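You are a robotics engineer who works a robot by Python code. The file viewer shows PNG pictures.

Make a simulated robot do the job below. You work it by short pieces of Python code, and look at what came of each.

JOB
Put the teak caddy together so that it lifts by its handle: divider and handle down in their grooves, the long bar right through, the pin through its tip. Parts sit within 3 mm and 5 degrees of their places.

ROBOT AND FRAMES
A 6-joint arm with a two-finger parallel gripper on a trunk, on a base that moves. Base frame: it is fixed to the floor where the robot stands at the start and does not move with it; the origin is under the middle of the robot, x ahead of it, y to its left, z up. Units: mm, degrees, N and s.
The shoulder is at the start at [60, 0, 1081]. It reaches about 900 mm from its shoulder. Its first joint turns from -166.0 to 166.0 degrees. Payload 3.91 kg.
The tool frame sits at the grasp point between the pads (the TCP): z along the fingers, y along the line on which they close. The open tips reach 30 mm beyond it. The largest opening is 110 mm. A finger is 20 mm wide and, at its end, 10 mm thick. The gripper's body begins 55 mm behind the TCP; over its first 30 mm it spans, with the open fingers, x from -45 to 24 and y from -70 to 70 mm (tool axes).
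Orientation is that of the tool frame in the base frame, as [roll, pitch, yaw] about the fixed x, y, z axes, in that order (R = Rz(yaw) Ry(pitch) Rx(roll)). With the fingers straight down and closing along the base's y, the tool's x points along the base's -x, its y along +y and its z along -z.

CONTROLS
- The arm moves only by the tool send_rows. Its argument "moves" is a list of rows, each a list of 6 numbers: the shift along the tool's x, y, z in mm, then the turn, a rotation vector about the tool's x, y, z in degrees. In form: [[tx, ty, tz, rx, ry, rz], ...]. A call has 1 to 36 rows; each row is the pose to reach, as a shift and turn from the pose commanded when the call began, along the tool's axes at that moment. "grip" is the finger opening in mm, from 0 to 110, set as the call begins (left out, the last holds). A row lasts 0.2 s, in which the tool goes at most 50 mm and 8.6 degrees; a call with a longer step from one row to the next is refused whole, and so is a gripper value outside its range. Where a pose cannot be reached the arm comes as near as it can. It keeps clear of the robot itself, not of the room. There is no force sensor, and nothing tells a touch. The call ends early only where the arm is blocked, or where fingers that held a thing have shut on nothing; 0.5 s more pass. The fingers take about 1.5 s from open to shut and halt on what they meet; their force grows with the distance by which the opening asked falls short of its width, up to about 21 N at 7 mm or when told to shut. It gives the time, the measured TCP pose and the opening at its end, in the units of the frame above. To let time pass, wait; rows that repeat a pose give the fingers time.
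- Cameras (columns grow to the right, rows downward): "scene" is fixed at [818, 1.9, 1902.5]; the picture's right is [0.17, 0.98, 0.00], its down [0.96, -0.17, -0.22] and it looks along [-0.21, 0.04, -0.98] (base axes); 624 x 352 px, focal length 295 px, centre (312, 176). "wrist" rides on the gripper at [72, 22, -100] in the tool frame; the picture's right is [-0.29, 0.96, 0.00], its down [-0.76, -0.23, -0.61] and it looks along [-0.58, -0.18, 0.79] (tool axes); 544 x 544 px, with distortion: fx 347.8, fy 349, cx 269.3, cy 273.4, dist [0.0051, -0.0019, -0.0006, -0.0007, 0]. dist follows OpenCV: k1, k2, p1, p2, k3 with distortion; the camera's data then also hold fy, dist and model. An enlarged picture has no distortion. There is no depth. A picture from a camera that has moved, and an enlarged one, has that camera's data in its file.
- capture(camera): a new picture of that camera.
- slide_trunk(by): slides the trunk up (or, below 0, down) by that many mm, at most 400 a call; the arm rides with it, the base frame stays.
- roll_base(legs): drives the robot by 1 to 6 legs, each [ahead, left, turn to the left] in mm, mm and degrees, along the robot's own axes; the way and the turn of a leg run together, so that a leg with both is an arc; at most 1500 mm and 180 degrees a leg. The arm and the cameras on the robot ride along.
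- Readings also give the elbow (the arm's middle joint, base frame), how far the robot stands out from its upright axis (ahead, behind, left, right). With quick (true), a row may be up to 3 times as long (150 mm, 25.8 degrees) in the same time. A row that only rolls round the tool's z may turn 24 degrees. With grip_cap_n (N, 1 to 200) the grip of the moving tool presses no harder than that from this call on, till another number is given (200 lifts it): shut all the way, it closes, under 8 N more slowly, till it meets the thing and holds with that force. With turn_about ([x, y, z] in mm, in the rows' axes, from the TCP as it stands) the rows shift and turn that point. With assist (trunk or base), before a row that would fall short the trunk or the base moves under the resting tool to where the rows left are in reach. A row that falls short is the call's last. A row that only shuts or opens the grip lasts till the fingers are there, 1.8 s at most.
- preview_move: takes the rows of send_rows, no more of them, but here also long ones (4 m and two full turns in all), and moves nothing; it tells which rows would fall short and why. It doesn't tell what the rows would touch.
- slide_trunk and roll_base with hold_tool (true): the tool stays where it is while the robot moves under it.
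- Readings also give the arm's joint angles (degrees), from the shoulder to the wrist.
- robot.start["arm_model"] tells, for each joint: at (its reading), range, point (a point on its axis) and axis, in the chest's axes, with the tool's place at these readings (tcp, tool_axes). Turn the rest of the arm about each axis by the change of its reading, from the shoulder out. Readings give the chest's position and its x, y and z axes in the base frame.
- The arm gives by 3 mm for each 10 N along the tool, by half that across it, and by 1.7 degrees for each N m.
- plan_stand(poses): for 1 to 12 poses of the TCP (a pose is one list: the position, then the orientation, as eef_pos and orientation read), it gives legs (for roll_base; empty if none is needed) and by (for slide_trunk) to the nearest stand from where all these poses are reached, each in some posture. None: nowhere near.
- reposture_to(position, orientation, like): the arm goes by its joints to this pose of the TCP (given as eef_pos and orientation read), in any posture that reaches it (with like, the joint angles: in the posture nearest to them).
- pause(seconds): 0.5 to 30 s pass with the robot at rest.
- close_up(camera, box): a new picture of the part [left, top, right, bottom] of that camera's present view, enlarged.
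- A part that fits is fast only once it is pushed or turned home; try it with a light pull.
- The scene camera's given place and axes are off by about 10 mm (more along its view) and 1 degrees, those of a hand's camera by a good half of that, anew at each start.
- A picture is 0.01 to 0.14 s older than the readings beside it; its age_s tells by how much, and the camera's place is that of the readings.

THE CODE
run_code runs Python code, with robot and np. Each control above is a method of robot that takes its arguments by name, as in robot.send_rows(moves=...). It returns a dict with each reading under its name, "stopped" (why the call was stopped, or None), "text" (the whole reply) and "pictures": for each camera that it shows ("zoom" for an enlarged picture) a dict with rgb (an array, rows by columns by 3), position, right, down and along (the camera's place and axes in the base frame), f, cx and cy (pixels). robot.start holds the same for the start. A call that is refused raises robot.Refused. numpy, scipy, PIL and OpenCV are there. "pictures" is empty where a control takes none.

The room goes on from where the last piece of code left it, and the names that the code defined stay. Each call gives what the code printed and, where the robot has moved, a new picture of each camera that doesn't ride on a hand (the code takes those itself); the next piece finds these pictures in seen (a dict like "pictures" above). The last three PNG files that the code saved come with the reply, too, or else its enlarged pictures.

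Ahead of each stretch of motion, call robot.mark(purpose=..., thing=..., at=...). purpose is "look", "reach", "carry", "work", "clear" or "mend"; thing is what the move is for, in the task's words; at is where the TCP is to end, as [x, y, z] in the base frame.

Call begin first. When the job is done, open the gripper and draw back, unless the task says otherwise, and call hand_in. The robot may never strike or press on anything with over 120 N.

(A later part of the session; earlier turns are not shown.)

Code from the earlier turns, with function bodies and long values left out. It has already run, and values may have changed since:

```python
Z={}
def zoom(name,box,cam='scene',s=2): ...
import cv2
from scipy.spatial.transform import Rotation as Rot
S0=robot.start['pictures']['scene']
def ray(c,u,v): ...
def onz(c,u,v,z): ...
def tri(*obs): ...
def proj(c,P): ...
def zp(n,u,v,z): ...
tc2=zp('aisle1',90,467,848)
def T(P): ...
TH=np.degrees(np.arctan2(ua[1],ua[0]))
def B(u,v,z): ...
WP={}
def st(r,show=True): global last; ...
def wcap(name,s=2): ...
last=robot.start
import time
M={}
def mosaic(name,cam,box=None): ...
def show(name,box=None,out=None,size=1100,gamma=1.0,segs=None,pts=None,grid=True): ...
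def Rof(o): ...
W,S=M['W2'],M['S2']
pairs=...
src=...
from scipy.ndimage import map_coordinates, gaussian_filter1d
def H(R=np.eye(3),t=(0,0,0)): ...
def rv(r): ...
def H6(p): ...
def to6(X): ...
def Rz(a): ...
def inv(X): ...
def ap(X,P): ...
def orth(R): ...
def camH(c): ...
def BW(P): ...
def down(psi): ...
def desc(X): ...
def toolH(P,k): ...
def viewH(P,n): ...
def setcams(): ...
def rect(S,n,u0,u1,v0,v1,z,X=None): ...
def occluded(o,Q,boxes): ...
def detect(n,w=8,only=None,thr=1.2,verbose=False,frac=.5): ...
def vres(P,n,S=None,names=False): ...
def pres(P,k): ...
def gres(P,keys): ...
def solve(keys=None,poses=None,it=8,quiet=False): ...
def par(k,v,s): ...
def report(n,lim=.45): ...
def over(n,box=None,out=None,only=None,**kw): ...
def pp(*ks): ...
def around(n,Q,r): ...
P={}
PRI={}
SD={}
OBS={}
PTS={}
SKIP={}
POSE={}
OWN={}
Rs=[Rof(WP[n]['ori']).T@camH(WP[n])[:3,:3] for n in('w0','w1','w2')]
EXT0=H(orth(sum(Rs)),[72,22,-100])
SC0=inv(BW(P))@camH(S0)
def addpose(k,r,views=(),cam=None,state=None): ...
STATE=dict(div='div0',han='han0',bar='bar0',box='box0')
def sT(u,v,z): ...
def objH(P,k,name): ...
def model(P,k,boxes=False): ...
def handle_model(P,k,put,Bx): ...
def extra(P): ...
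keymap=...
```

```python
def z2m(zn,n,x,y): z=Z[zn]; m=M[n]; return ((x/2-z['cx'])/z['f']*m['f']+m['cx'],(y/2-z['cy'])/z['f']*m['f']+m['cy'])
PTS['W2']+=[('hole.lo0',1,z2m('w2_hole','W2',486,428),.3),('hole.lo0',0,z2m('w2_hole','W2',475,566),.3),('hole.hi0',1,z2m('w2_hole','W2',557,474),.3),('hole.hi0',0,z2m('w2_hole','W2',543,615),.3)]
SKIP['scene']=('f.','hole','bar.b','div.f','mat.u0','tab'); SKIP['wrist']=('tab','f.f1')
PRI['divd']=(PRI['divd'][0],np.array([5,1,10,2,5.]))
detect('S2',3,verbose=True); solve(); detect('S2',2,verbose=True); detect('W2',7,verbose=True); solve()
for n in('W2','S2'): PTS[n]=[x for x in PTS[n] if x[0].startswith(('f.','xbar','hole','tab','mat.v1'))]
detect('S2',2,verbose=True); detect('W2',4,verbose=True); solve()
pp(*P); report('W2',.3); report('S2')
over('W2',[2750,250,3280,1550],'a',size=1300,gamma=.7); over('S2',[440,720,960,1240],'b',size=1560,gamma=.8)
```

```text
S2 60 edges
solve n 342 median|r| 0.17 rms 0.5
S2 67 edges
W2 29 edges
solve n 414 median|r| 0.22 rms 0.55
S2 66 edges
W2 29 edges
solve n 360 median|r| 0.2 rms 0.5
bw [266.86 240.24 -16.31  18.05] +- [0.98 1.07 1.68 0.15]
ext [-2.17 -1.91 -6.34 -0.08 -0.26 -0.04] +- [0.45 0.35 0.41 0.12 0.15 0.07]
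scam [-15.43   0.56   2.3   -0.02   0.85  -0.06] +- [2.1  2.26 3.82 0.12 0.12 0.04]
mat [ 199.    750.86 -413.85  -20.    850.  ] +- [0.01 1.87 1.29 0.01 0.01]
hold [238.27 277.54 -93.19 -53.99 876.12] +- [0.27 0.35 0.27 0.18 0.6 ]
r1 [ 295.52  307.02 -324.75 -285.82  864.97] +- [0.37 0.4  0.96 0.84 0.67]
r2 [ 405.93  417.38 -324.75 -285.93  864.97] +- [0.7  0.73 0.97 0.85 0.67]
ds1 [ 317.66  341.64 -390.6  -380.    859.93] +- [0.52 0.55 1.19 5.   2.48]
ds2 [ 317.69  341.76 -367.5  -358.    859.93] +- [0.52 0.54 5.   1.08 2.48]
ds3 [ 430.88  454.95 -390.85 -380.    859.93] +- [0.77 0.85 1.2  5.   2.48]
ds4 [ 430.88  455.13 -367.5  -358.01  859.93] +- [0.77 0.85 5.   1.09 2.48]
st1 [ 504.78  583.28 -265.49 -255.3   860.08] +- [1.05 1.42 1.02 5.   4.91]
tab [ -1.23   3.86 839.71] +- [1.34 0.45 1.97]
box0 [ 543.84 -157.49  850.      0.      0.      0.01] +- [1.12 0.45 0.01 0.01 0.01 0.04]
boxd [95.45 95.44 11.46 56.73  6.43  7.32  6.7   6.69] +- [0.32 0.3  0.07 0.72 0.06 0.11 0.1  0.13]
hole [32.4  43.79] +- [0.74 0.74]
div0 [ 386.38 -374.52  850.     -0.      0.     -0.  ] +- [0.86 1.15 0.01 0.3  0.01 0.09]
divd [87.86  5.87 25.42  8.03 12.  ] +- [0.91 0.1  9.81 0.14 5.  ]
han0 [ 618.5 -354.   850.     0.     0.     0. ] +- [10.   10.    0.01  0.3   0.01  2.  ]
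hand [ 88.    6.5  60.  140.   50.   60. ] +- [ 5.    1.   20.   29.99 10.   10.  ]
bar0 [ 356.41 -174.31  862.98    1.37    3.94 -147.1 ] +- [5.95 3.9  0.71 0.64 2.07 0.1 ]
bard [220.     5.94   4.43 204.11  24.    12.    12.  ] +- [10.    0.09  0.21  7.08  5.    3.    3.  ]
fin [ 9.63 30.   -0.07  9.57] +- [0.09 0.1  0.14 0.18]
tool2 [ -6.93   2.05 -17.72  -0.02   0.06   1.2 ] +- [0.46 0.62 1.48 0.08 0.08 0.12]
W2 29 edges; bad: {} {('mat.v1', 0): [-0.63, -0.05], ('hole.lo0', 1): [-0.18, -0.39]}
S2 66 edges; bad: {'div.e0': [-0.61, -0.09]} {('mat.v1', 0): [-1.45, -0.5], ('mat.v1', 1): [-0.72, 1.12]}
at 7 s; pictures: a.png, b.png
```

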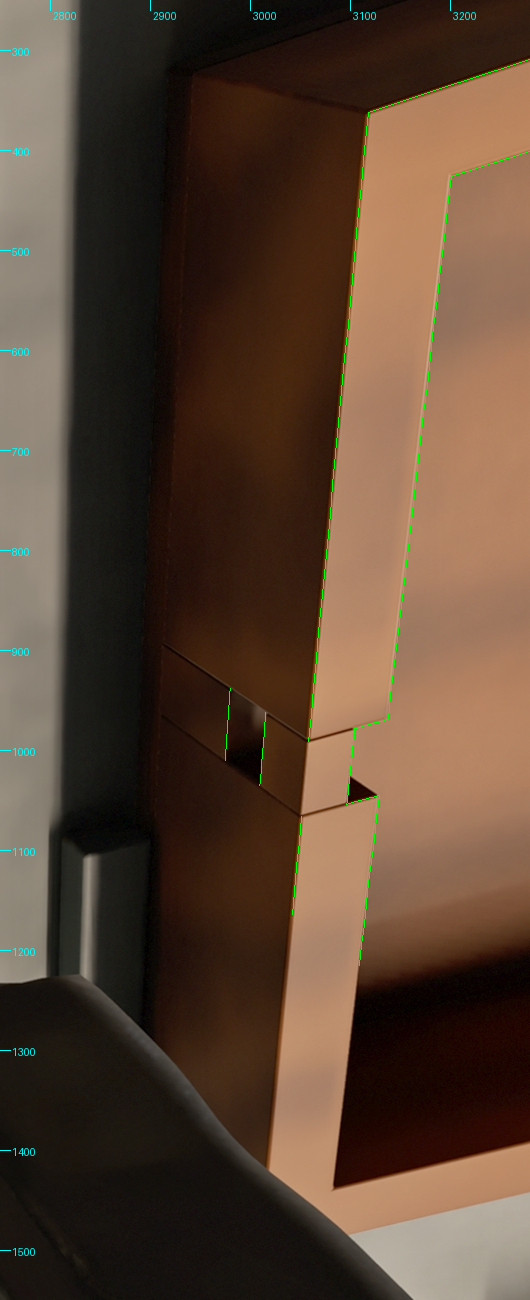

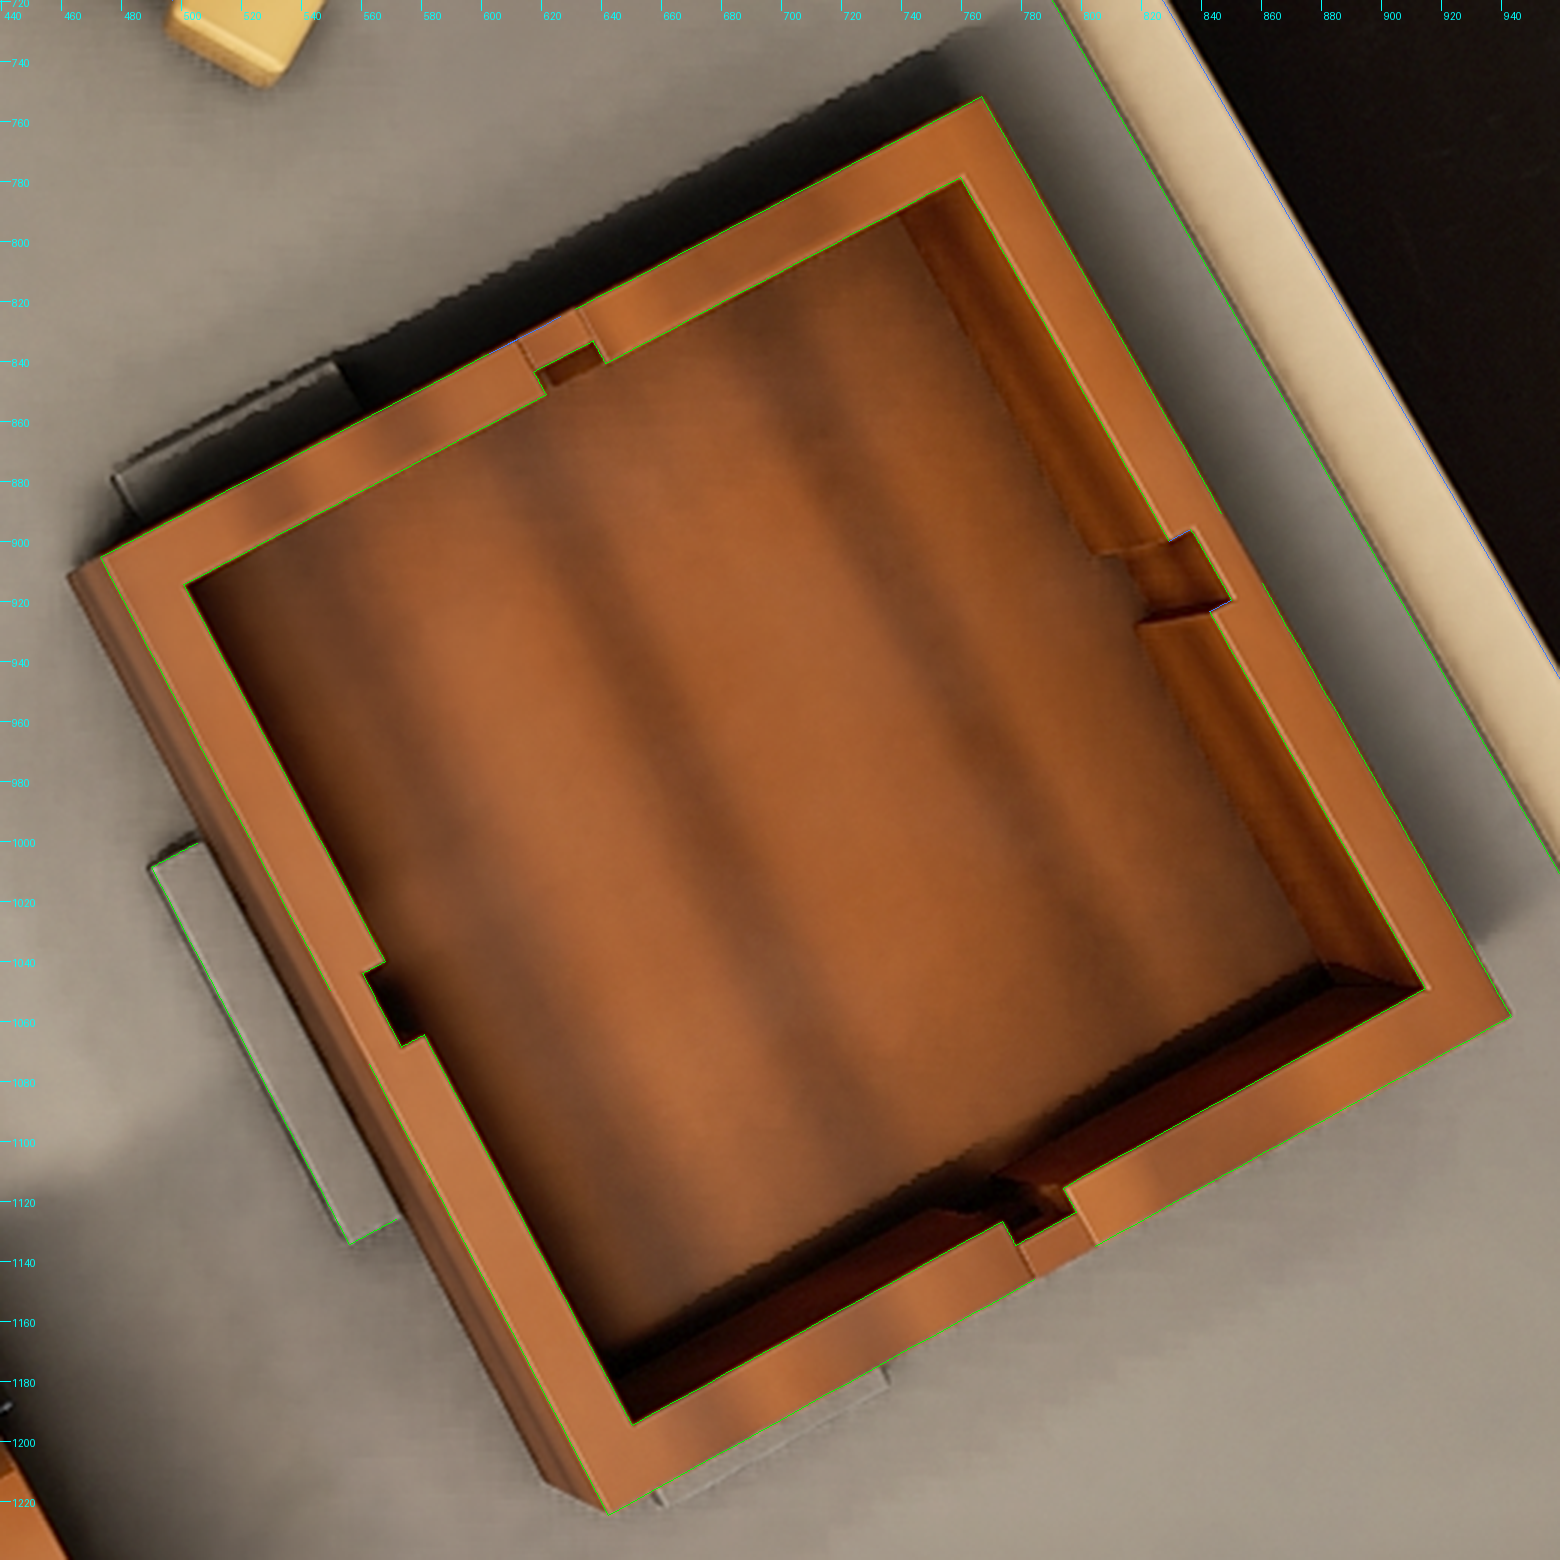

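```python
from scipy.interpolate import BSpline
for n in('W2','S2'): PTS[n]=[x for x in PTS[n] if not x[0].startswith('mat')]
CH=np.eye(4); POSE['2']['chain']=CH.copy()
def pose(p):
    p=list(p)+[0]*(6-len(p)); return H(rv([p[4],p[5],0])@down(p[3]),p[:3])
def path(X0,pts,v=42,w=8.0,psi0=None,ramp=2.5,blend=40,nmin=2):
    """smooth rows through waypoints (u,v,z,psi[,tilt u,tilt v]); corners are rounded"""
    p0=desc(X0)
    ref=pts[0][3] if psi0 is None else psi0
    p0[3]+=360*np.round((ref-p0[3])/360)
    Q=np.array([p0]+[list(p)+[0]*(6-len(p)) for p in pts],float); D=[Q[0]]
    bl=np.ones(len(Q))*blend if np.isscalar(blend) else np.r_[0,blend]
    for i in range(1,len(Q)-1):
        la,lb=np.linalg.norm(Q[i,:3]-Q[i-1,:3]),np.linalg.norm(Q[i+1,:3]-Q[i,:3])
        a=Q[i]+(Q[i-1]-Q[i])*min(bl[i]/max(la,1e-6),.5 if i>1 else .95); b=Q[i]+(Q[i+1]-Q[i])*min(bl[i]/max(lb,1e-6),.5 if i<len(Q)-2 else .95)
        for t in np.linspace(0,1,15): D.append((1-t)**2*a+2*t*(1-t)*Q[i]+t*t*b)
    D=np.array(D+[Q[-1]]); d=np.diff(D,axis=0); c=np.r_[0,np.cumsum(np.maximum(np.linalg.norm(d[:,:3],axis=1)/v,np.linalg.norm(d[:,3:],axis=1)/w)+1e-9)]
    n=nmin
    while True:
        k=np.arange(n)+.5; sp=np.minimum(1,np.minimum(k+.3,n-k+.1)/ramp)
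        if sp.sum()>=c[-1]: break
        n+=1
    s=np.cumsum(sp)/sp.sum()*c[-1]
    return [pose([np.interp(x,c,D[:,j]) for j in range(6)]) for x in s]
def rows_of(X0,Xs): return [np.round(to6(inv(X0)@X),3).tolist() for X in Xs]
def go(Xs,**kw):
    global CH,CUR
    rows=rows_of(CUR,Xs); r=st(robot.send_rows(moves=rows,**kw),False); CH=CH@H6(rows[-1]); CUR=CUR@H6(rows[-1])
    print(len(rows),'rows; aim',desc(CUR),'read',desc(inv(BW(P))@H(Rof(r['orientation']),r['eef_pos'])),{k:v for k,v in r.items() if k not in('pictures','text','eef_pos','orientation','elbow','stands out','chest axes','chest position','robot x, y, heading')})
    return r
def prev(pts):
    r=robot.preview_move(moves=rows_of(CUR,[pose(p) for p in pts])); print(r['text'])
CUR=toolH(P,'2'); print(desc(CUR))
prev([[300,-215,1060,135],[358,-374.5,950,180],[358,-374.5,884,180],[516,-157,960,180],[516,-157,892,180],[618,-354,1060,180],[618,-354,990,180],[618,-354,1090,180],[544,-157,1080,90]])
def predict(p,Qs):
    X=pose(p)@EXT0@H6(P['ext']); c=dict(M['W2']); c['position']=X[:3,3]; c['right'],c['down'],c['along']=X[:3,:3].T
    return {k:proj(c,np.array(q,float))[0].round().tolist() for k,q in Qs.items()}
KP=dict(d0=[298,-374,874],d1=[474,-374,874],h0=[530,-354,860],hc=[618,-354,885],ht=[618,-354,990],g0=[455,-157,907],g1=[633,-157,907],gv0=[544,-246,907],gv1=[544,-69,907],head=[365,-168,870],hold=[257,-73,876])
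for p in ([300,-215,1060,135],[280,-150,1085,117],[320,-270,1030,150],[358,-374.5,950,180]): print(p,predict(p,KP))
```

```text
[ 249.11  -46.73 1128.84   89.13   -0.04   -0.03]
every row is in reach
[300, -215, 1060, 135] {'d0': [1205.0, 1637.0], 'd1': [2043.0, 1974.0], 'h0': [2315.0, 1955.0], 'hc': [2681.0, 2184.0], 'ht': [2928.0, 2693.0], 'g0': [2951.0, 1058.0], 'g1': [3785.0, 1598.0], 'gv0': [2892.0, 1779.0], 'gv1': [4109.0, 762.0], 'head': [2259.0, 708.0], 'hold': [1986.0, -872.0]}
[280, -150, 1085, 117] {'d0': [1540.0, 1889.0], 'd1': [2346.0, 1995.0], 'h0': [2608.0, 1917.0], 'hc': [3039.0, 2054.0], 'ht': [3359.0, 2515.0], 'g0': [2869.0, 1098.0], 'g1': [3974.0, 1299.0], 'gv0': [3076.0, 1677.0], 'gv1': [3948.0, 533.0], 'head': [2176.0, 970.0], 'hold': [1579.0, 47.0]}
[320, -270, 1030, 150] {'d0': [1025.0, 1319.0], 'd1': [1884.0, 1934.0], 'h0': [2161.0, 1972.0], 'hc': [2470.0, 2284.0], 'ht': [2684.0, 2862.0], 'g0': [3231.0, 1058.0], 'g1': [3736.0, 1860.0], 'gv0': [2864.0, 1878.0], 'gv1': [4385.0, 1029.0], 'head': [2587.0, 459.0], 'hold': [3008.0, -1979.0]}
[358, -374.5, 950, 180] {'d0': [1438.0, 428.0], 'd1': [1928.0, 1994.0], 'h0': [2137.0, 2155.0], 'hc': [2250.0, 2628.0], 'ht': [2457.0, 3502.0], 'g0': [4378.0, 1633.0], 'g1': [3764.0, 2633.0], 'gv0': [3135.0, 2376.0], 'gv1': [4988.0, 2094.0], 'head': [4260.0, 482.0], 'hold': [8792.0, -3545.0]}
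at 7 s; pictures: scene
```

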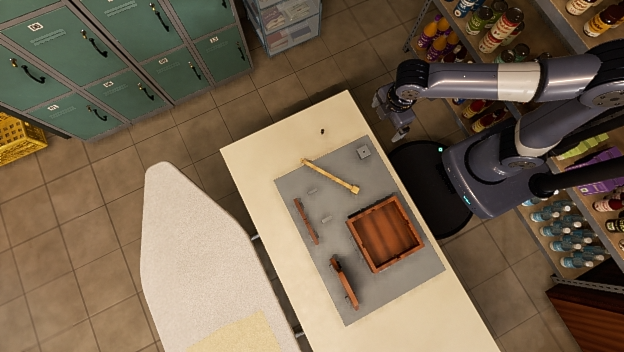

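```python
def toB(p): return np.round(ap(BW(P),np.array(p[:3],float)),1).tolist()
def look(k,wbox=None,sbox=[268,118,452,332]):
    vs=[]
    if wbox is not False: mosaic('W'+k,'wrist',wbox); vs.append('W'+k)
    if sbox is not False: mosaic('S'+k,'scene',sbox); vs.append('S'+k)
    addpose(k,last,vs); POSE[k]['chain']=CH.copy(); POSE[k]['aim']=CUR.copy(); POSE[k]['H0']=CUR.copy(); POSE[k]['trunk']=last['trunk travel left (down, up)']
    par('op'+k,[0,0],[.1,.05]); OWN['op'+k]=[k]; setcams()
robot.mark(purpose='reach',thing='divider',at=toB([358,-374.5,884]))
r=go(path(CUR,[[318,-245,1045,143]]),grip=44)
look('3')
over('W3',size=1640,gamma=.7); over('S3',size=1284,gamma=.8)
```

```text
9 rows; aim [ 318. -245. 1045.  143.    0.   -0.] read [ 315.14 -242.1  1046.31  142.85   -0.      0.  ] {'stopped': None, 'clock': 10.0, 'opening': 44.4, 'joint angles': [18.2, 45.0, 0.0, 61.6, 0.0, 73.3, -72.0], "joints allow a turn about the tool's z of": [240.0, -100.0], 'trunk travel left (down, up)': [-521.0, 69.0]}
at 10 s; pictures: scene, W3.png, S3.png
```

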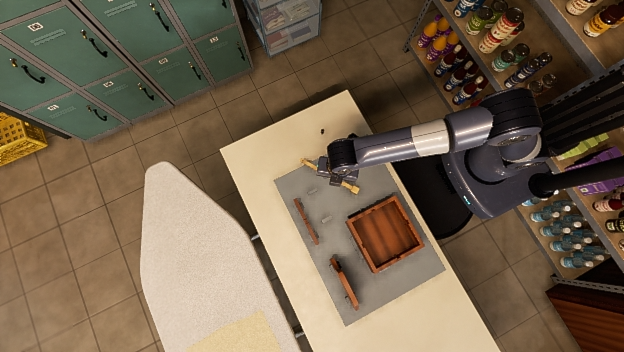

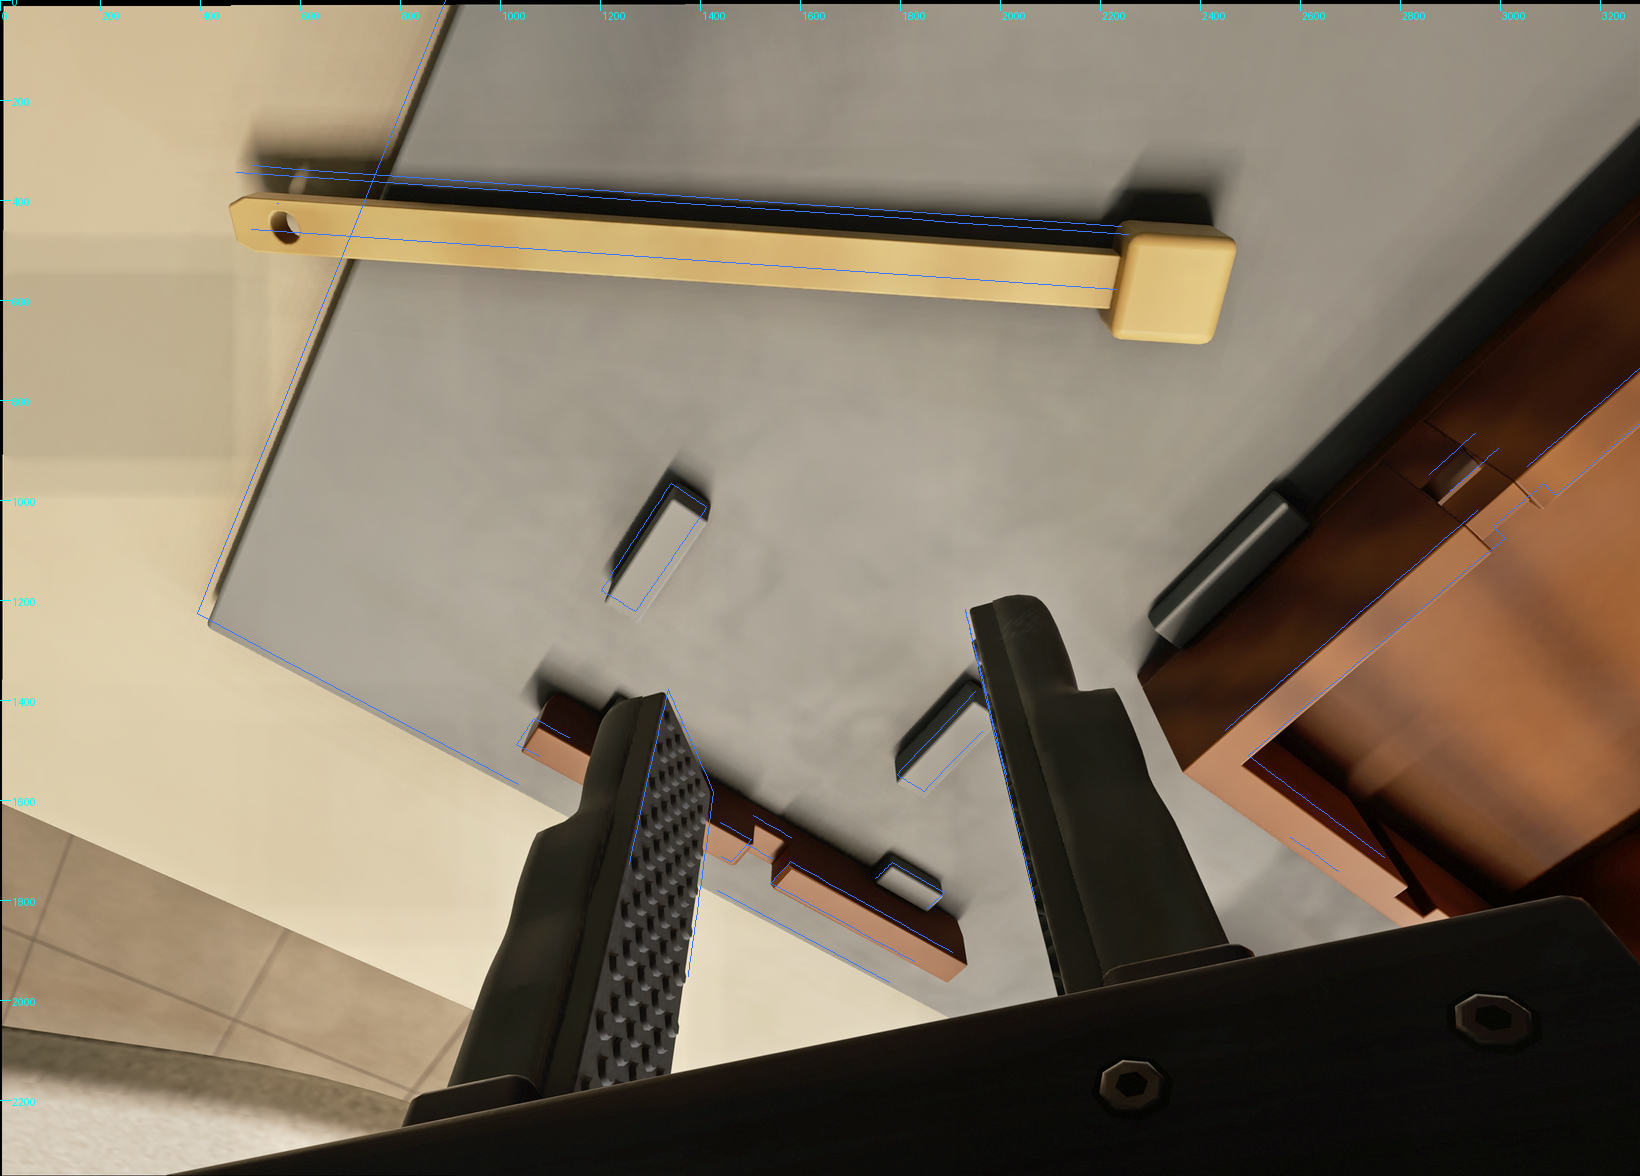

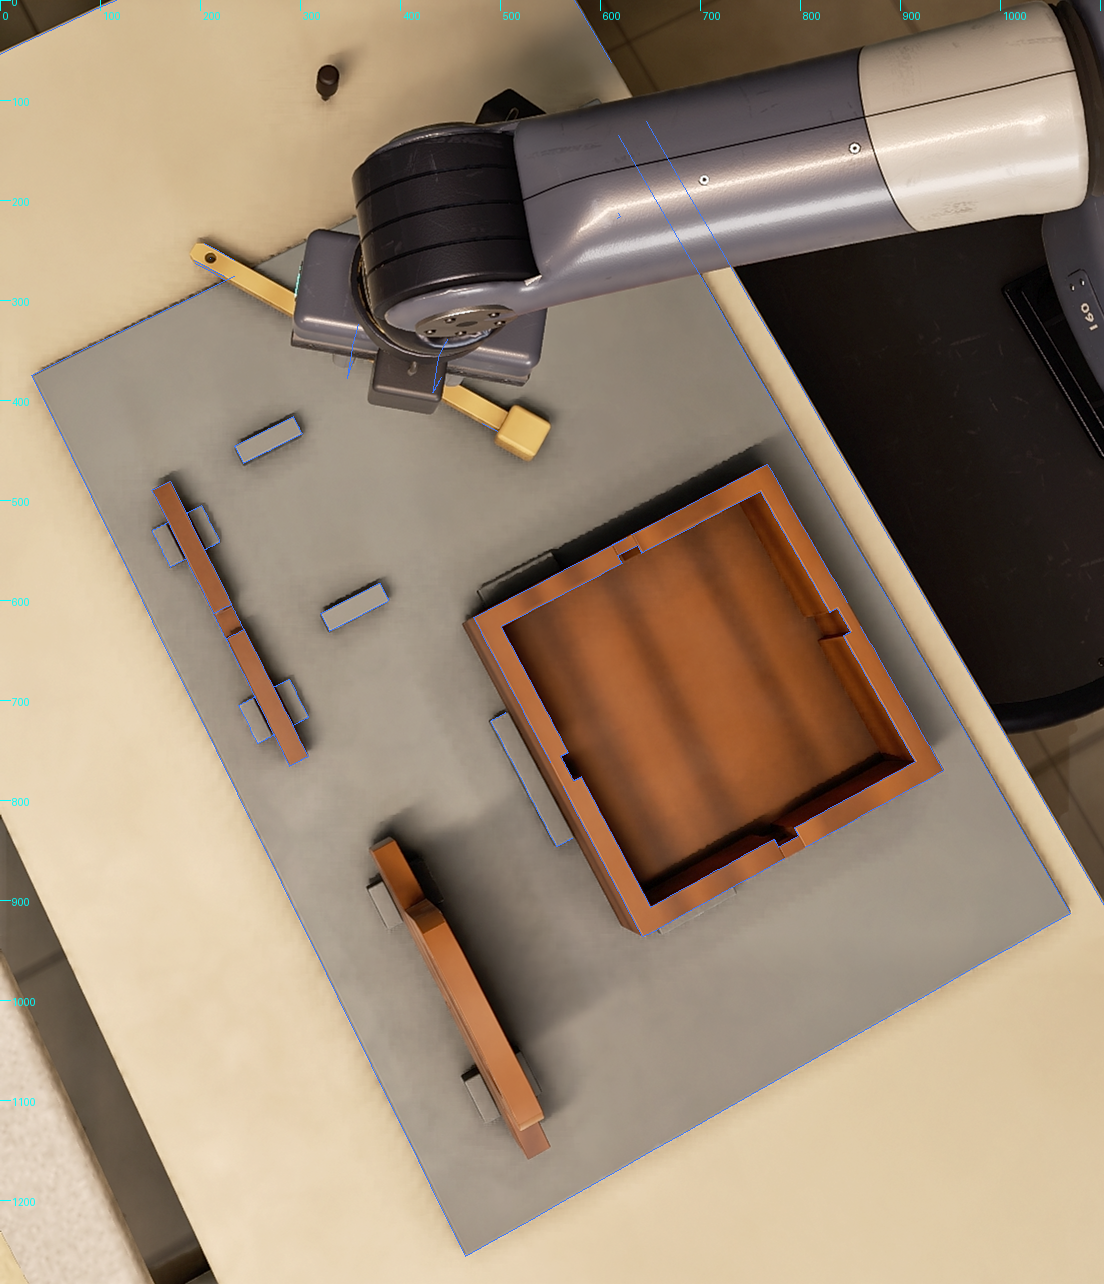

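```python
PRI['fin']=(PRI['fin'][0],np.array([.5,.1,1,1]))
PTS['W3']=[('mat.v0',0,(420,1258),.5),('xbar.hole',0,(570,455),.3),('r1.v1',0,(1355,998),.5),('r1.v1',1,(1416,1042),.5),('r1.v0',1,(1277,1242),.5),('r1.v0',0,(1213,1202),.5),
 ('div.e0',1,(1081,1458),.5),('div.e0',0,(1044,1504),.5),('div.e1',1,(1934,1930),.5),('div.e1',0,(1895,1964),.5),('box.ou0a',0,(2366,1542),.5),('box.iu0a',0,(2482,1530),.5),('box.gu0a',0,(2982,1101),.5),('box.gu0b',0,(3087,1016),.5),('r2.v0',0,(1795,1564),.5),('ds4.v1',0,(1787,1731),.5),('ds4.v1',1,(1886,1788),.5),('div.f1',0,(1511,1649),.5)]
t=time.time(); solve(); detect('W3',9,verbose=True); detect('W2',4); solve(); 
PTS['W3']=[x for x in PTS['W3'] if x[0].startswith('xbar')]
detect('W3',6,verbose=True); detect('W2',4,verbose=True); detect('S2',2,verbose=True); solve(); print(time.time()-t)
pp(*P); report('W2',.3); report('W3',.3); report('S2')
def chk():
    ks=[k for k in POSE if 'chain' in POSE[k]]
    for a,b in zip([None]+ks[:-1],ks):
        X=toolH(P,b); s=f"{b} vis {desc(X)} read-vis {(desc(inv(BW(P))@POSE[b]['eef'])-desc(X)+180)%360-180}"
        if a: Y=toolH(P,a)@inv(POSE[a]['chain'])@POSE[b]['chain']; s+=f" vis-cmd {(desc(X)-desc(Y)+180)%360-180}"
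        print(s)
chk()
over('W3',size=1640,gamma=.7); over('W3',[2700,750,3200,1250],'a',size=1250,gamma=.6)
```

```text
solve n 404 median|r| 0.23 rms 0.53
W3 40 edges
solve n 484 median|r| 0.29 rms 0.6
W3 40 edges
W2 29 edges
S2 62 edges
solve n 442 median|r| 0.24 rms 0.55
2.414842128753662
bw [267.08 240.39 -17.24  17.96] +- [0.7  0.84 1.14 0.1 ]
ext [-1.59 -1.79 -6.88 -0.05 -0.44 -0.01] +- [0.26 0.26 0.46 0.09 0.09 0.07]
scam [-16.69   1.62  -0.09   0.01   0.89  -0.08] +- [1.62 1.88 3.22 0.1  0.09 0.03]
mat [ 199.    752.29 -414.76  -20.    850.  ] +- [0.01 1.59 1.11 0.01 0.01]
hold [238.52 277.9  -93.42 -54.11 876.2 ] +- [0.22 0.29 0.25 0.17 0.44]
r1 [ 295.91  307.43 -325.48 -286.45  864.91] +- [0.3  0.33 0.84 0.73 0.34]
r2 [ 406.53  418.11 -325.46 -286.56  864.91] +- [0.6  0.63 0.85 0.75 0.34]
ds1 [ 318.02  342.03 -391.45 -380.    858.42] +- [0.38 0.45 1.04 5.   0.37]
ds2 [ 318.01  342.18 -367.5  -358.74  858.42] +- [0.38 0.44 5.   0.95 0.36]
ds3 [ 431.61  455.81 -391.69 -380.    858.42] +- [0.68 0.75 1.04 5.   0.36]
ds4 [ 431.51  455.96 -367.5  -358.77  858.42] +- [0.67 0.74 5.   0.94 0.36]
st1 [ 505.66  584.33 -266.07 -255.3   860.19] +- [0.92 1.27 0.95 5.   4.91]
tab [ -1.72   3.96 839.92] +- [1.29 0.44 1.89]
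box0 [ 544.78 -157.85  850.     -0.      0.     -0.01] +- [0.97 0.39 0.01 0.01 0.01 0.04]
boxd [95.66 95.67 11.47 56.92  6.42  7.5   6.75  6.71] +- [0.28 0.27 0.06 0.48 0.05 1.   0.09 0.13]
hole [32.82 44.16] +- [0.49 0.49]
div0 [ 387.04 -375.23  850.      0.1     0.      0.03] +- [0.54 0.99 0.01 0.29 0.01 0.06]
divd [88.1   5.75 24.76  8.24 12.73] +- [0.27 0.05 0.33 0.07 0.35]
han0 [ 618.5 -354.   850.     0.     0.     0. ] +- [10.   10.    0.01  0.3   0.01  2.  ]
hand [ 88.    6.5  60.  140.   50.   60. ] +- [ 5.    1.   20.   29.99 10.   10.  ]
bar0 [ 356.74 -175.15  862.61    1.99    1.8  -147.17] +- [5.94 3.88 0.53 0.37 1.09 0.06]
bard [220.     5.85   4.68 204.31  24.    12.    12.  ] +- [10.    0.05  0.17  7.08  5.    3.    3.  ]
fin [ 9.65 30.    0.13  9.55] +- [0.09 0.1  0.15 0.15]
tool2 [ -7.25   2.36 -18.51  -0.07   0.05   1.08] +- [0.34 0.45 1.14 0.07 0.07 0.09]
tool3 [ 3.65  1.61 -2.16 -0.02 -0.02  0.09] +- [0.61 0.38 0.89 0.07 0.07 0.09]
op3 [ 0.03 -0.1 ] +- [0.08 0.04]
W2 29 edges; bad: {} {('hole.hi0', 0): [0.1, 0.35]}
W3 40 edges; bad: {} {}
S2 62 edges; bad: {'div.e0': [-0.66, -0.13], 'div.s1a': [0.13, -0.48]} {}
2 vis [ 249.43  -47.04 1129.63   89.25   -0.05   -0.08] read-vis [-1.1   1.02 -1.28 -0.01 -0.05  0.08]
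3 vis [ 316.05 -241.52 1047.16  142.91    0.     -0.03] read-vis [-0.81 -0.18  0.08  0.03 -0.    0.03] vis-cmd [-2.76  3.66  1.27 -0.21  0.01  0.02]
at 10 s; pictures: W3.png, a.png
```

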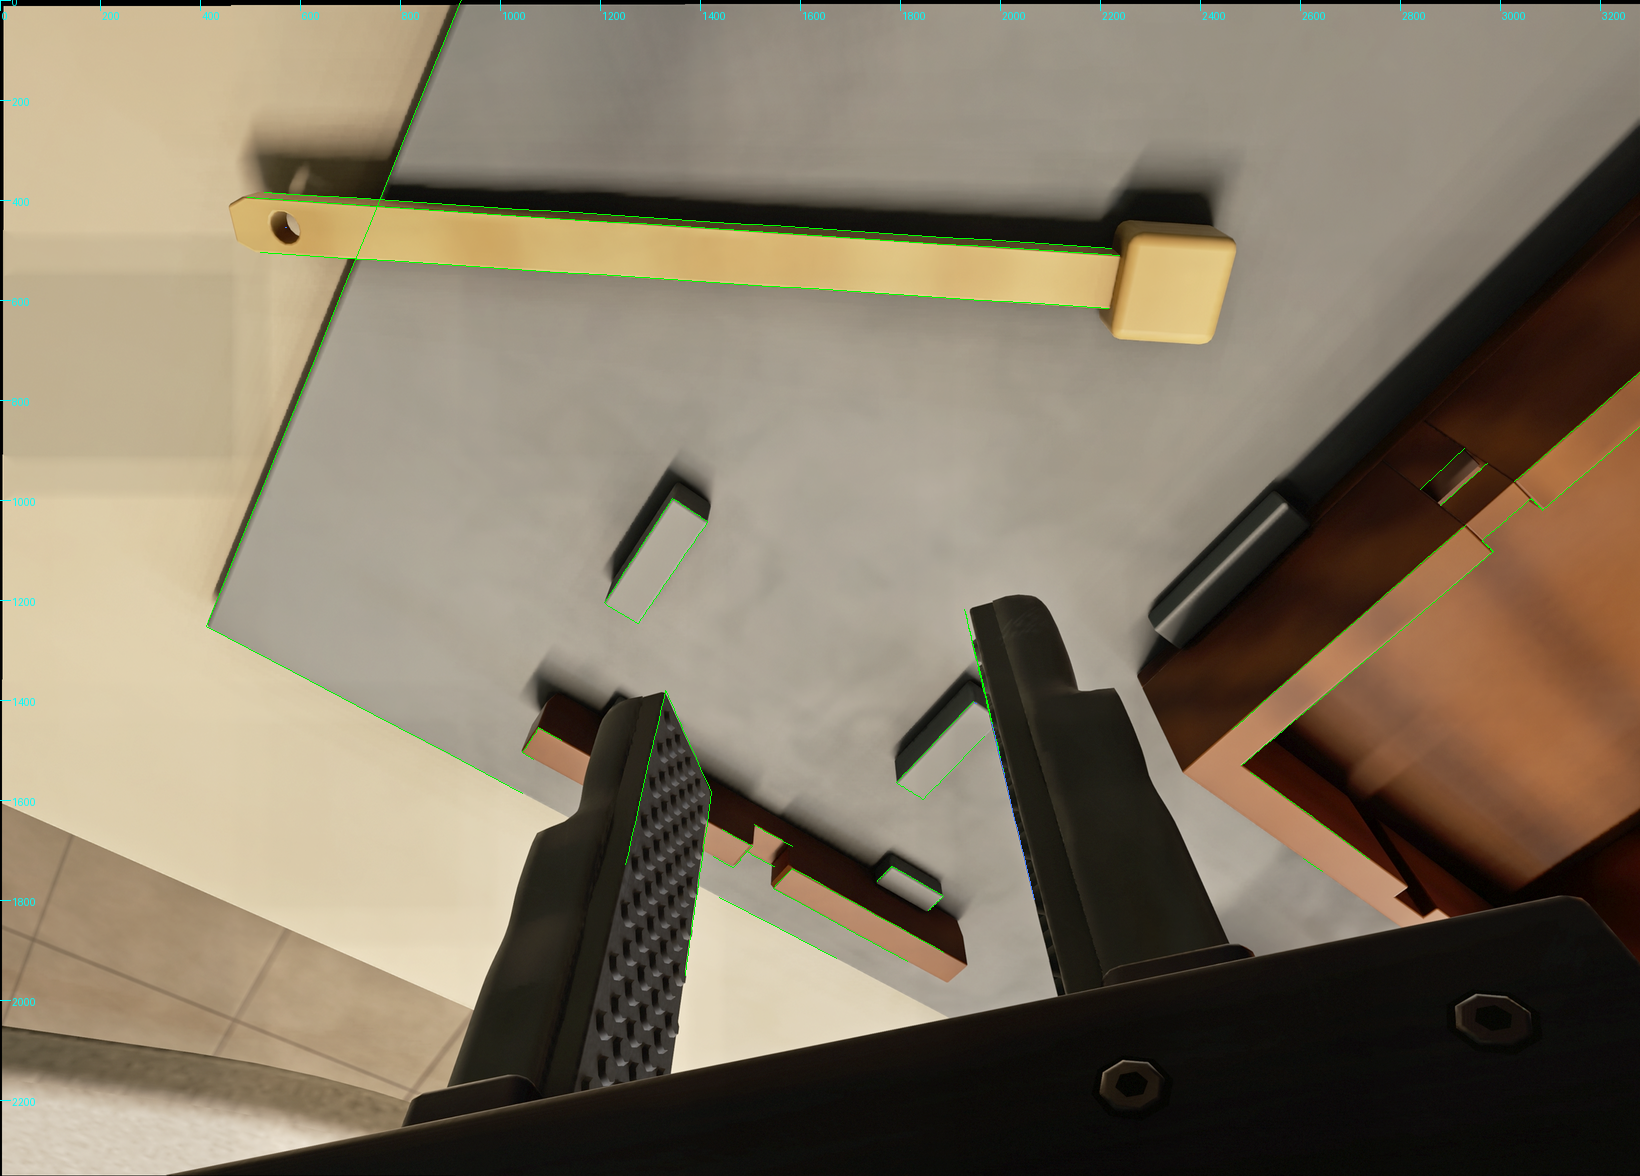

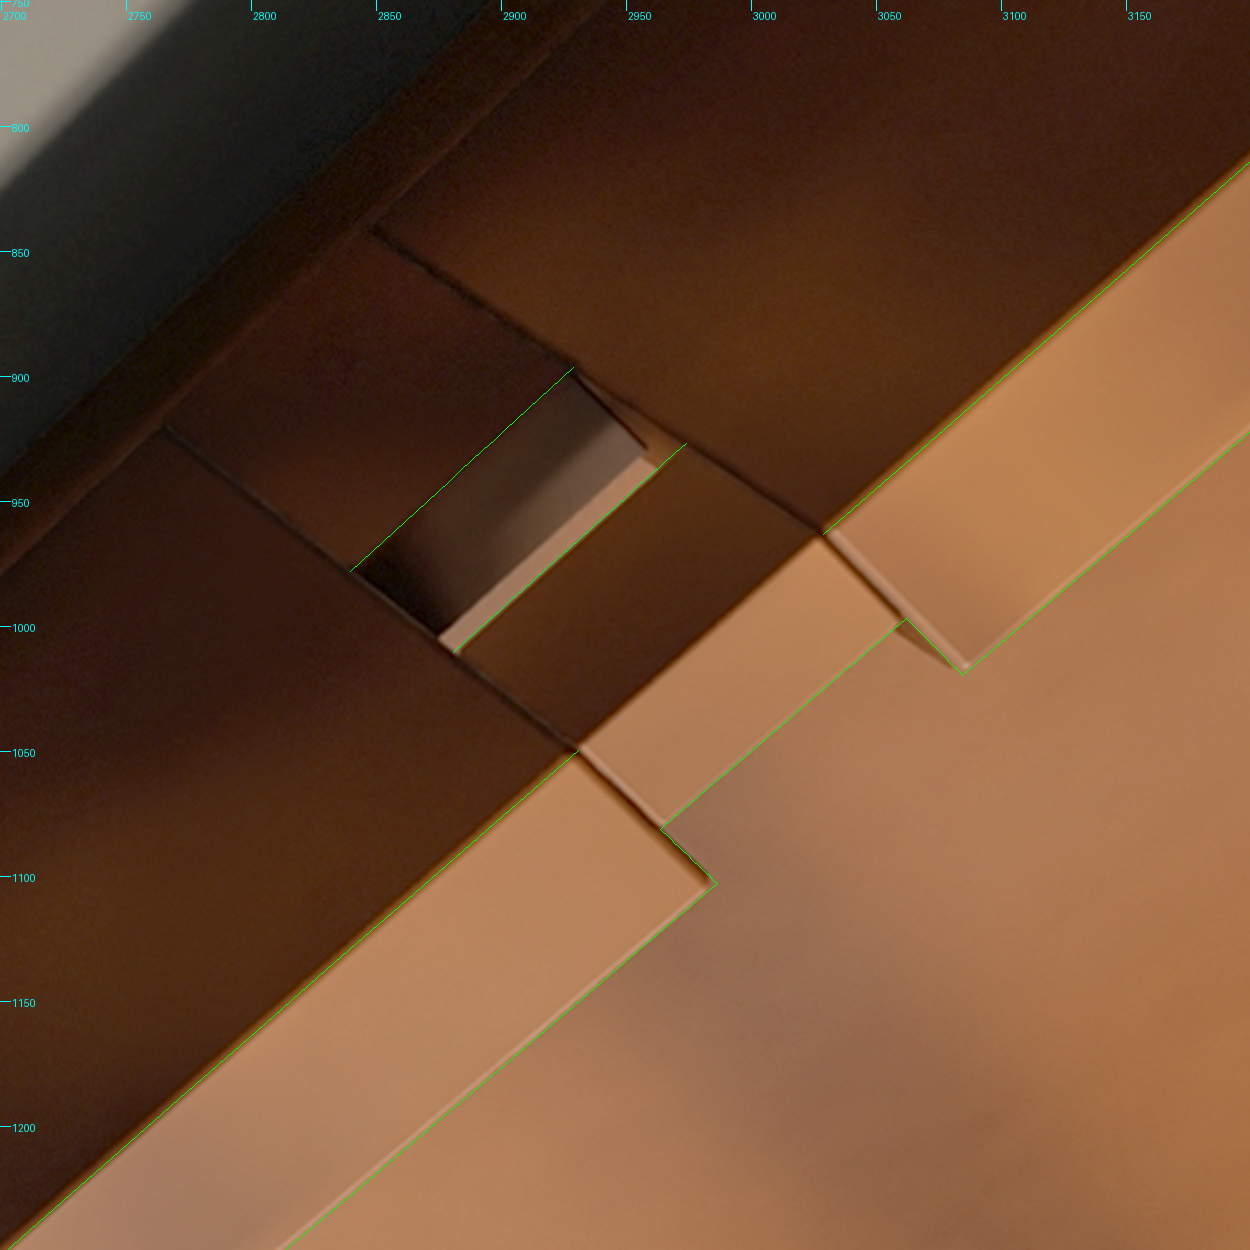

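```python
am=robot.start['arm_model']
def FK(q):
    X=np.eye(4)
    for a,a0,p,ax in zip(q,am['at'],am['point'],am['axis']):
        ax=np.array(ax); 
        if np.linalg.norm(ax)<.5: continue
        R=rv(ax/np.linalg.norm(ax)*(a-a0)); X=X@H(R,np.array(p)-R@np.array(p))
    return X@H(orth(np.array(am['tool_axes']).T),am['tcp'])
SKIP['W3']=('f.t1','f.n1'); detect('W3',6); solve(); pp('ext','fin','mat','op3'); chk()
print('FK  ',to6(inv(FK(POSE['2']['joints']))@FK(POSE['3']['joints'])))
print('cmd ',to6(POSE['3']['chain'])); print('vis ',to6(inv(toolH(P,'2'))@toolH(P,'3')))
print('eef ',to6(inv(POSE['2']['eef'])@POSE['3']['eef'])); print('cam ',to6(EXT0@inv(POSE['2']['cam'])@POSE['3']['cam']@inv(EXT0)))
print(last['text']); print(robot.capture(camera='wrist')['text'])
```

```text
solve n 438 median|r| 0.25 rms 0.53
ext [-2.01 -1.65 -7.64 -0.04 -0.32 -0.03] +- [0.3  0.26 0.51 0.09 0.1  0.07]
fin [ 9.69 30.    0.41  9.57] +- [0.09 0.1  0.17 0.15]
mat [ 199.    753.59 -415.7   -20.    850.  ] +- [0.01 1.64 1.14 0.01 0.01]
op3 [ 0.11 -0.03] +- [0.09 0.05]
2 vis [ 249.38  -47.27 1129.81   89.16   -0.05   -0.04] read-vis [-0.78  0.83 -1.37 -0.   -0.05  0.04]
3 vis [ 316.39 -242.27 1047.21  142.84   -0.02   -0.01] read-vis [-1.13  0.08  0.13  0.03  0.02  0.01] vis-cmd [-2.03  3.24  1.17 -0.2  -0.01  0.01]
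FK   [-195.21   70.1    83.75   -0.02   -0.03  -53.7 ]
cmd  [-197.15   71.87   83.99    0.01    0.04  -53.87]
vis  [-193.94   69.79   82.81    0.02    0.04  -53.67]
eef  [-194.62   69.51   81.44   -0.05    0.09  -53.7 ]
cam  [-194.9    71.13   84.05   -0.02   -0.08  -53.74]
clock: 10.0
eef_pos: [641.5, 107.7, 1030.0]
orientation: [-180.0, 0.0, 160.9]
opening: 44.4
joint angles: [18.2, 45.0, 0.0, 61.6, 0.0, 73.3, -72.0]
elbow: [646.1, 420.6, 1357.3]
joints allow a turn about the tool's z of: [240.0, -100.0]
trunk travel left (down, up): [-521.0, 69.0]
robot x, y, heading: [634.0, 716.7, -73.0]
stands out: [643.0, 296.0, 296.0, 296.0]
chest position: [635.3, 713.6, 1079.9]
chest axes: [[0.2949, -0.9555, -0.0009], [0.9555, 0.2949, -0.0001], [0.0003, -0.0009, 1.0]]
taken
at 10 s; pictures: none, as the robot has not moved
```

```python
CHEST0=toolH(P,'3')@inv(FK(POSE['3']['joints'])); par('chest',[0]*6,[20,20,20,.5,.5,.5])
_pres=pres
def pres(P,k): return np.r_[_pres(P,k),to6(inv(CHEST0@H6(P['chest'])@POSE[k].setdefault('fk',None) if False else inv(CHEST0@H6(P['chest'])@fkof(k)))@np.eye(4))*0 if False else to6(inv(CHEST0@H6(P['chest'])@fkof(k))@toolH(P,k))/np.array([.6,.6,.6,.1,.1,.1])]
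def pres(P,k): return np.r_[_pres(P,k),to6(inv(CHEST0@H6(P['chest'])@fkof(k))@toolH(P,k))/np.array([.6,.6,.6,.1,.1,.1])]
def fkof(k):
    q=POSE[k]
    if 'fk' not in q: q['fk']=H(t=[0,0,69-q.get('trunk',[0,69])[1]])@FK(q['joints'])
    return q['fk']
def fknow(): return CHEST0@H6(P['chest'])@H(t=[0,0,69-last['trunk travel left (down, up)'][1]])@FK(last['joint angles'])
solve(); pp('div0','divd','box0','boxd','mat')
CUR=toolH(P,'2')@CH
d=P['div0']; r=go(path(CUR,[[d[0]-27,d[1],932,180]],ramp=3))
print('fk',desc(fknow()))
look('4',sbox=False); POSE['4']['H0']=fknow(); setcams()
over('W4',size=1640,gamma=.7)
```

```text
solve n 456 median|r| 0.26 rms 0.53
div0 [ 387.93 -376.99  850.      0.1     0.      0.02] +- [0.47 0.86 0.01 0.29 0.01 0.06]
divd [88.53  5.77 24.9   8.29 12.81] +- [0.24 0.05 0.32 0.07 0.35]
box0 [ 546.43 -158.57  850.     -0.      0.     -0.01] +- [0.85 0.35 0.01 0.01 0.01 0.04]
boxd [96.12 96.15 11.53 57.34  6.46  7.5   6.78  6.75] +- [0.25 0.23 0.06 0.47 0.05 1.   0.09 0.13]
mat [ 199.    754.98 -416.68  -20.    850.  ] +- [0.01 1.39 0.97 0.01 0.01]
8 rows; aim [ 360.93 -376.99  932.    180.      0.      0.  ] read [ 360.64 -376.78  931.42  179.95    0.1    -0.1 ] {'stopped': None, 'clock': 12.0, 'opening': 44.4, 'joint angles': [11.0, 74.0, 0.0, 26.5, 0.2, 79.5, -101.9], "joints allow a turn about the tool's z of": [270.0, -70.0], 'trunk travel left (down, up)': [-521.0, 69.0]}
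fk [ 359.91 -375.86  932.02  179.91   -0.     -0.27]
at 12 s; pictures: scene, W4.png
```

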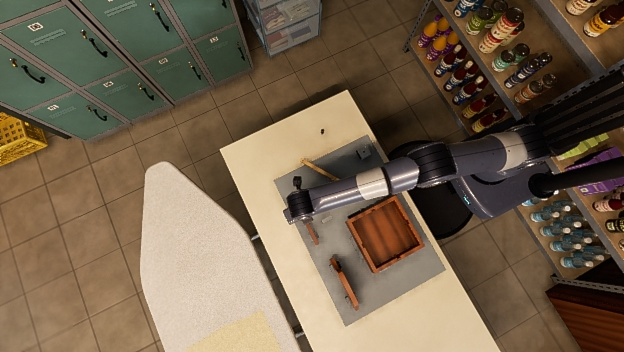

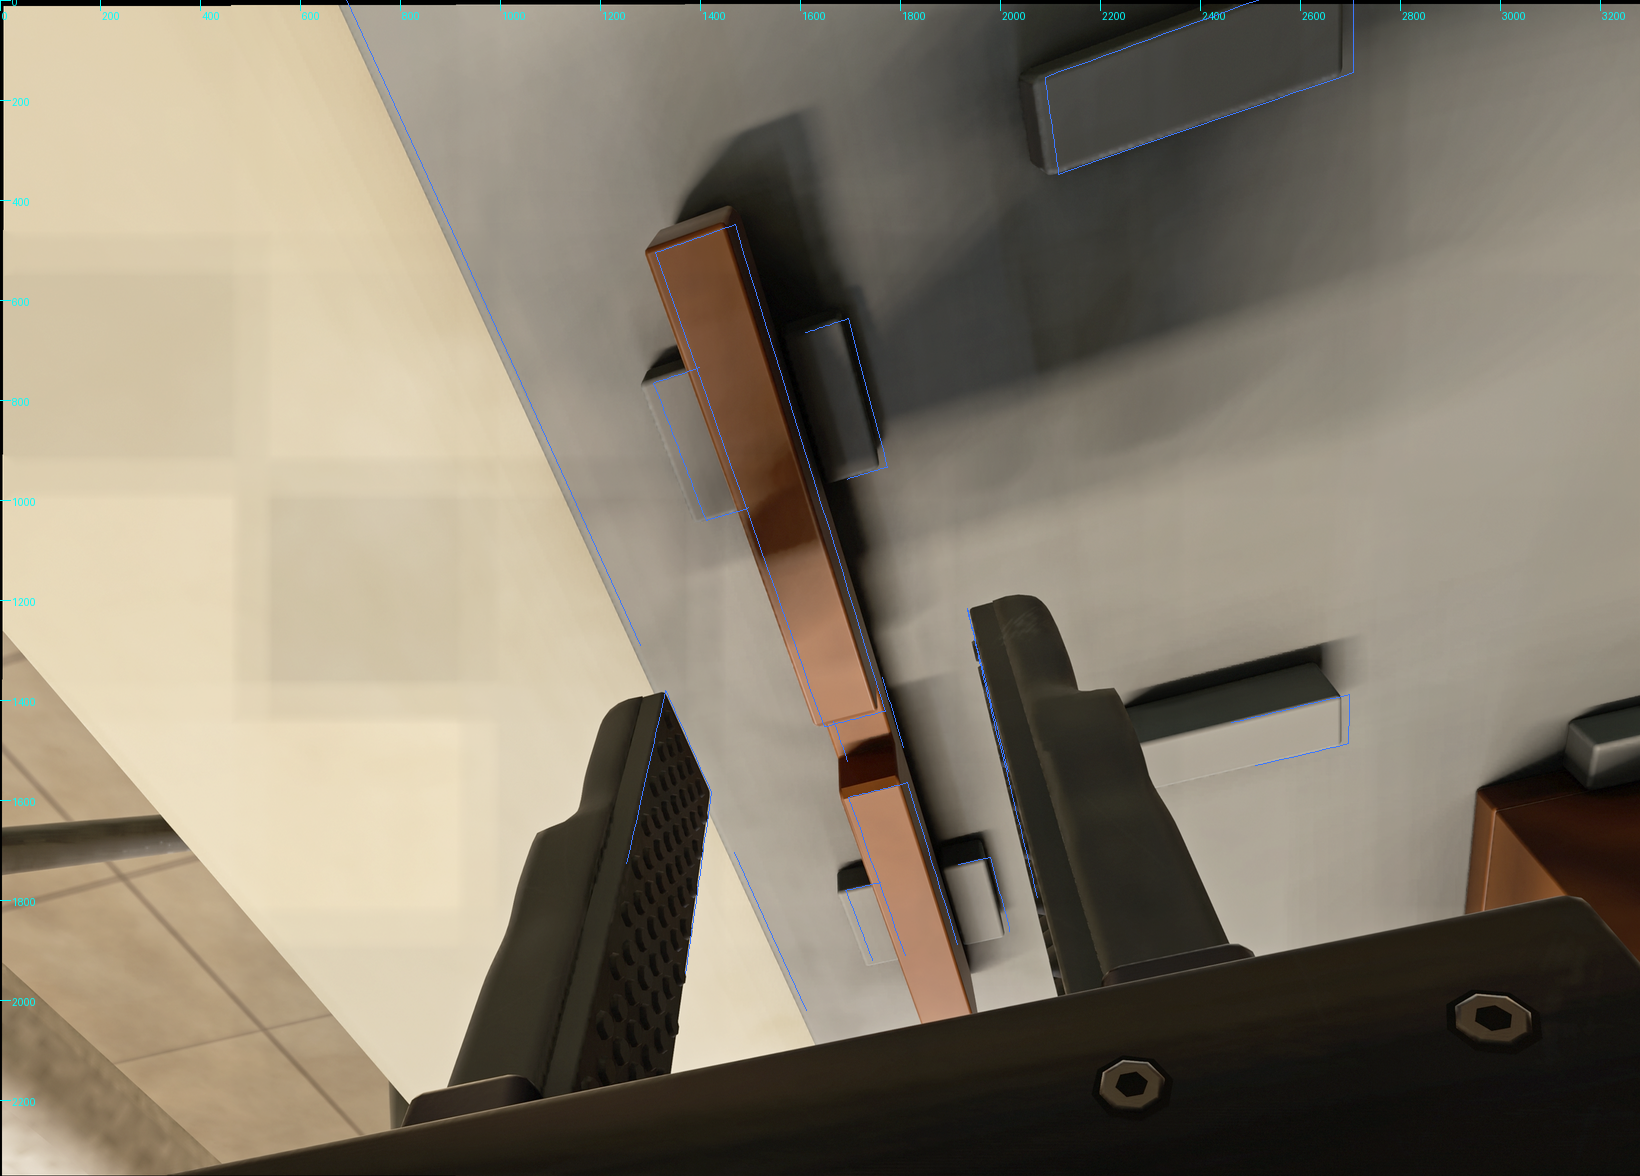

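```python
SKIP['W4']=('f.t1','f.n1','div.n','div.f'); SKIP['W3']+=('div.n',)
PTS['W4']=[('div.e0',0,(1290,502),.4),('div.e0',1,(1450,442),.4),('ds1.v0',0,(1283,766),.4),('r2.v1',0,(2684,1392),.4),('r2.v1',1,(2686,1492),.4),('ds3.v0',0,(1677,1783),.4),('ds4.v1',0,(1976,1714),.4),('r1.v0',0,(2068,155),.4),('r1.v1',1,(2692,150),.4)]
solve(['tool4'],['4']); detect('W4',10,verbose=True); PTS['W4']=[]; detect('W3',6); solve(); detect('W4',8,verbose=True); solve(); report('W4',.3); chk(); pp('ext','div0','divd','chest','mat','op4','fin')
over('W4',[1150,350,2150,2050],'a',size=1700,gamma=.7)
```

```text
solve n 40 median|r| 0.49 rms 0.91
W4 25 edges
solve n 522 median|r| 0.31 rms 0.58
W4 25 edges
solve n 522 median|r| 0.31 rms 0.56
W4 25 edges; bad: {} {}
2 vis [ 249.77  -47.16 1131.55   89.2    -0.03   -0.05] read-vis [-1.14  0.92 -1.6  -0.01 -0.07  0.05]
3 vis [ 316.92 -243.28 1048.5   142.87   -0.02   -0.01] read-vis [-1.53  1.3   0.35  0.03  0.02  0.01] vis-cmd [-2.04  2.06  0.76 -0.21 -0.02  0.01]
4 vis [ 360.93 -375.54  932.14  179.99    0.06   -0.16] read-vis [-0.24 -0.72  0.11 -0.    0.04  0.06] vis-cmd [ 1.97 -0.71 -1.51  0.16  0.07 -0.15]
ext [-1.94 -1.7  -8.2  -0.08 -0.35 -0.02] +- [0.21 0.21 0.39 0.07 0.07 0.06]
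div0 [ 388.46 -378.35  850.      0.04    0.      0.01] +- [0.33 0.57 0.01 0.29 0.01 0.05]
divd [88.88  5.75 24.8   8.12 12.68] +- [0.17 0.04 0.31 0.12 0.33]
chest [0.69 0.09 0.83 0.   0.01 0.07] +- [0.57 0.98 1.03 0.07 0.07 0.08]
mat [ 199.    756.99 -418.05  -20.    850.  ] +- [0.01 0.93 0.64 0.01 0.01]
op4 [ 0.07 -0.02] +- [0.08 0.05]
fin [ 9.73 30.    0.61  9.61] +- [0.08 0.1  0.13 0.13]
at 12 s; pictures: a.png
```

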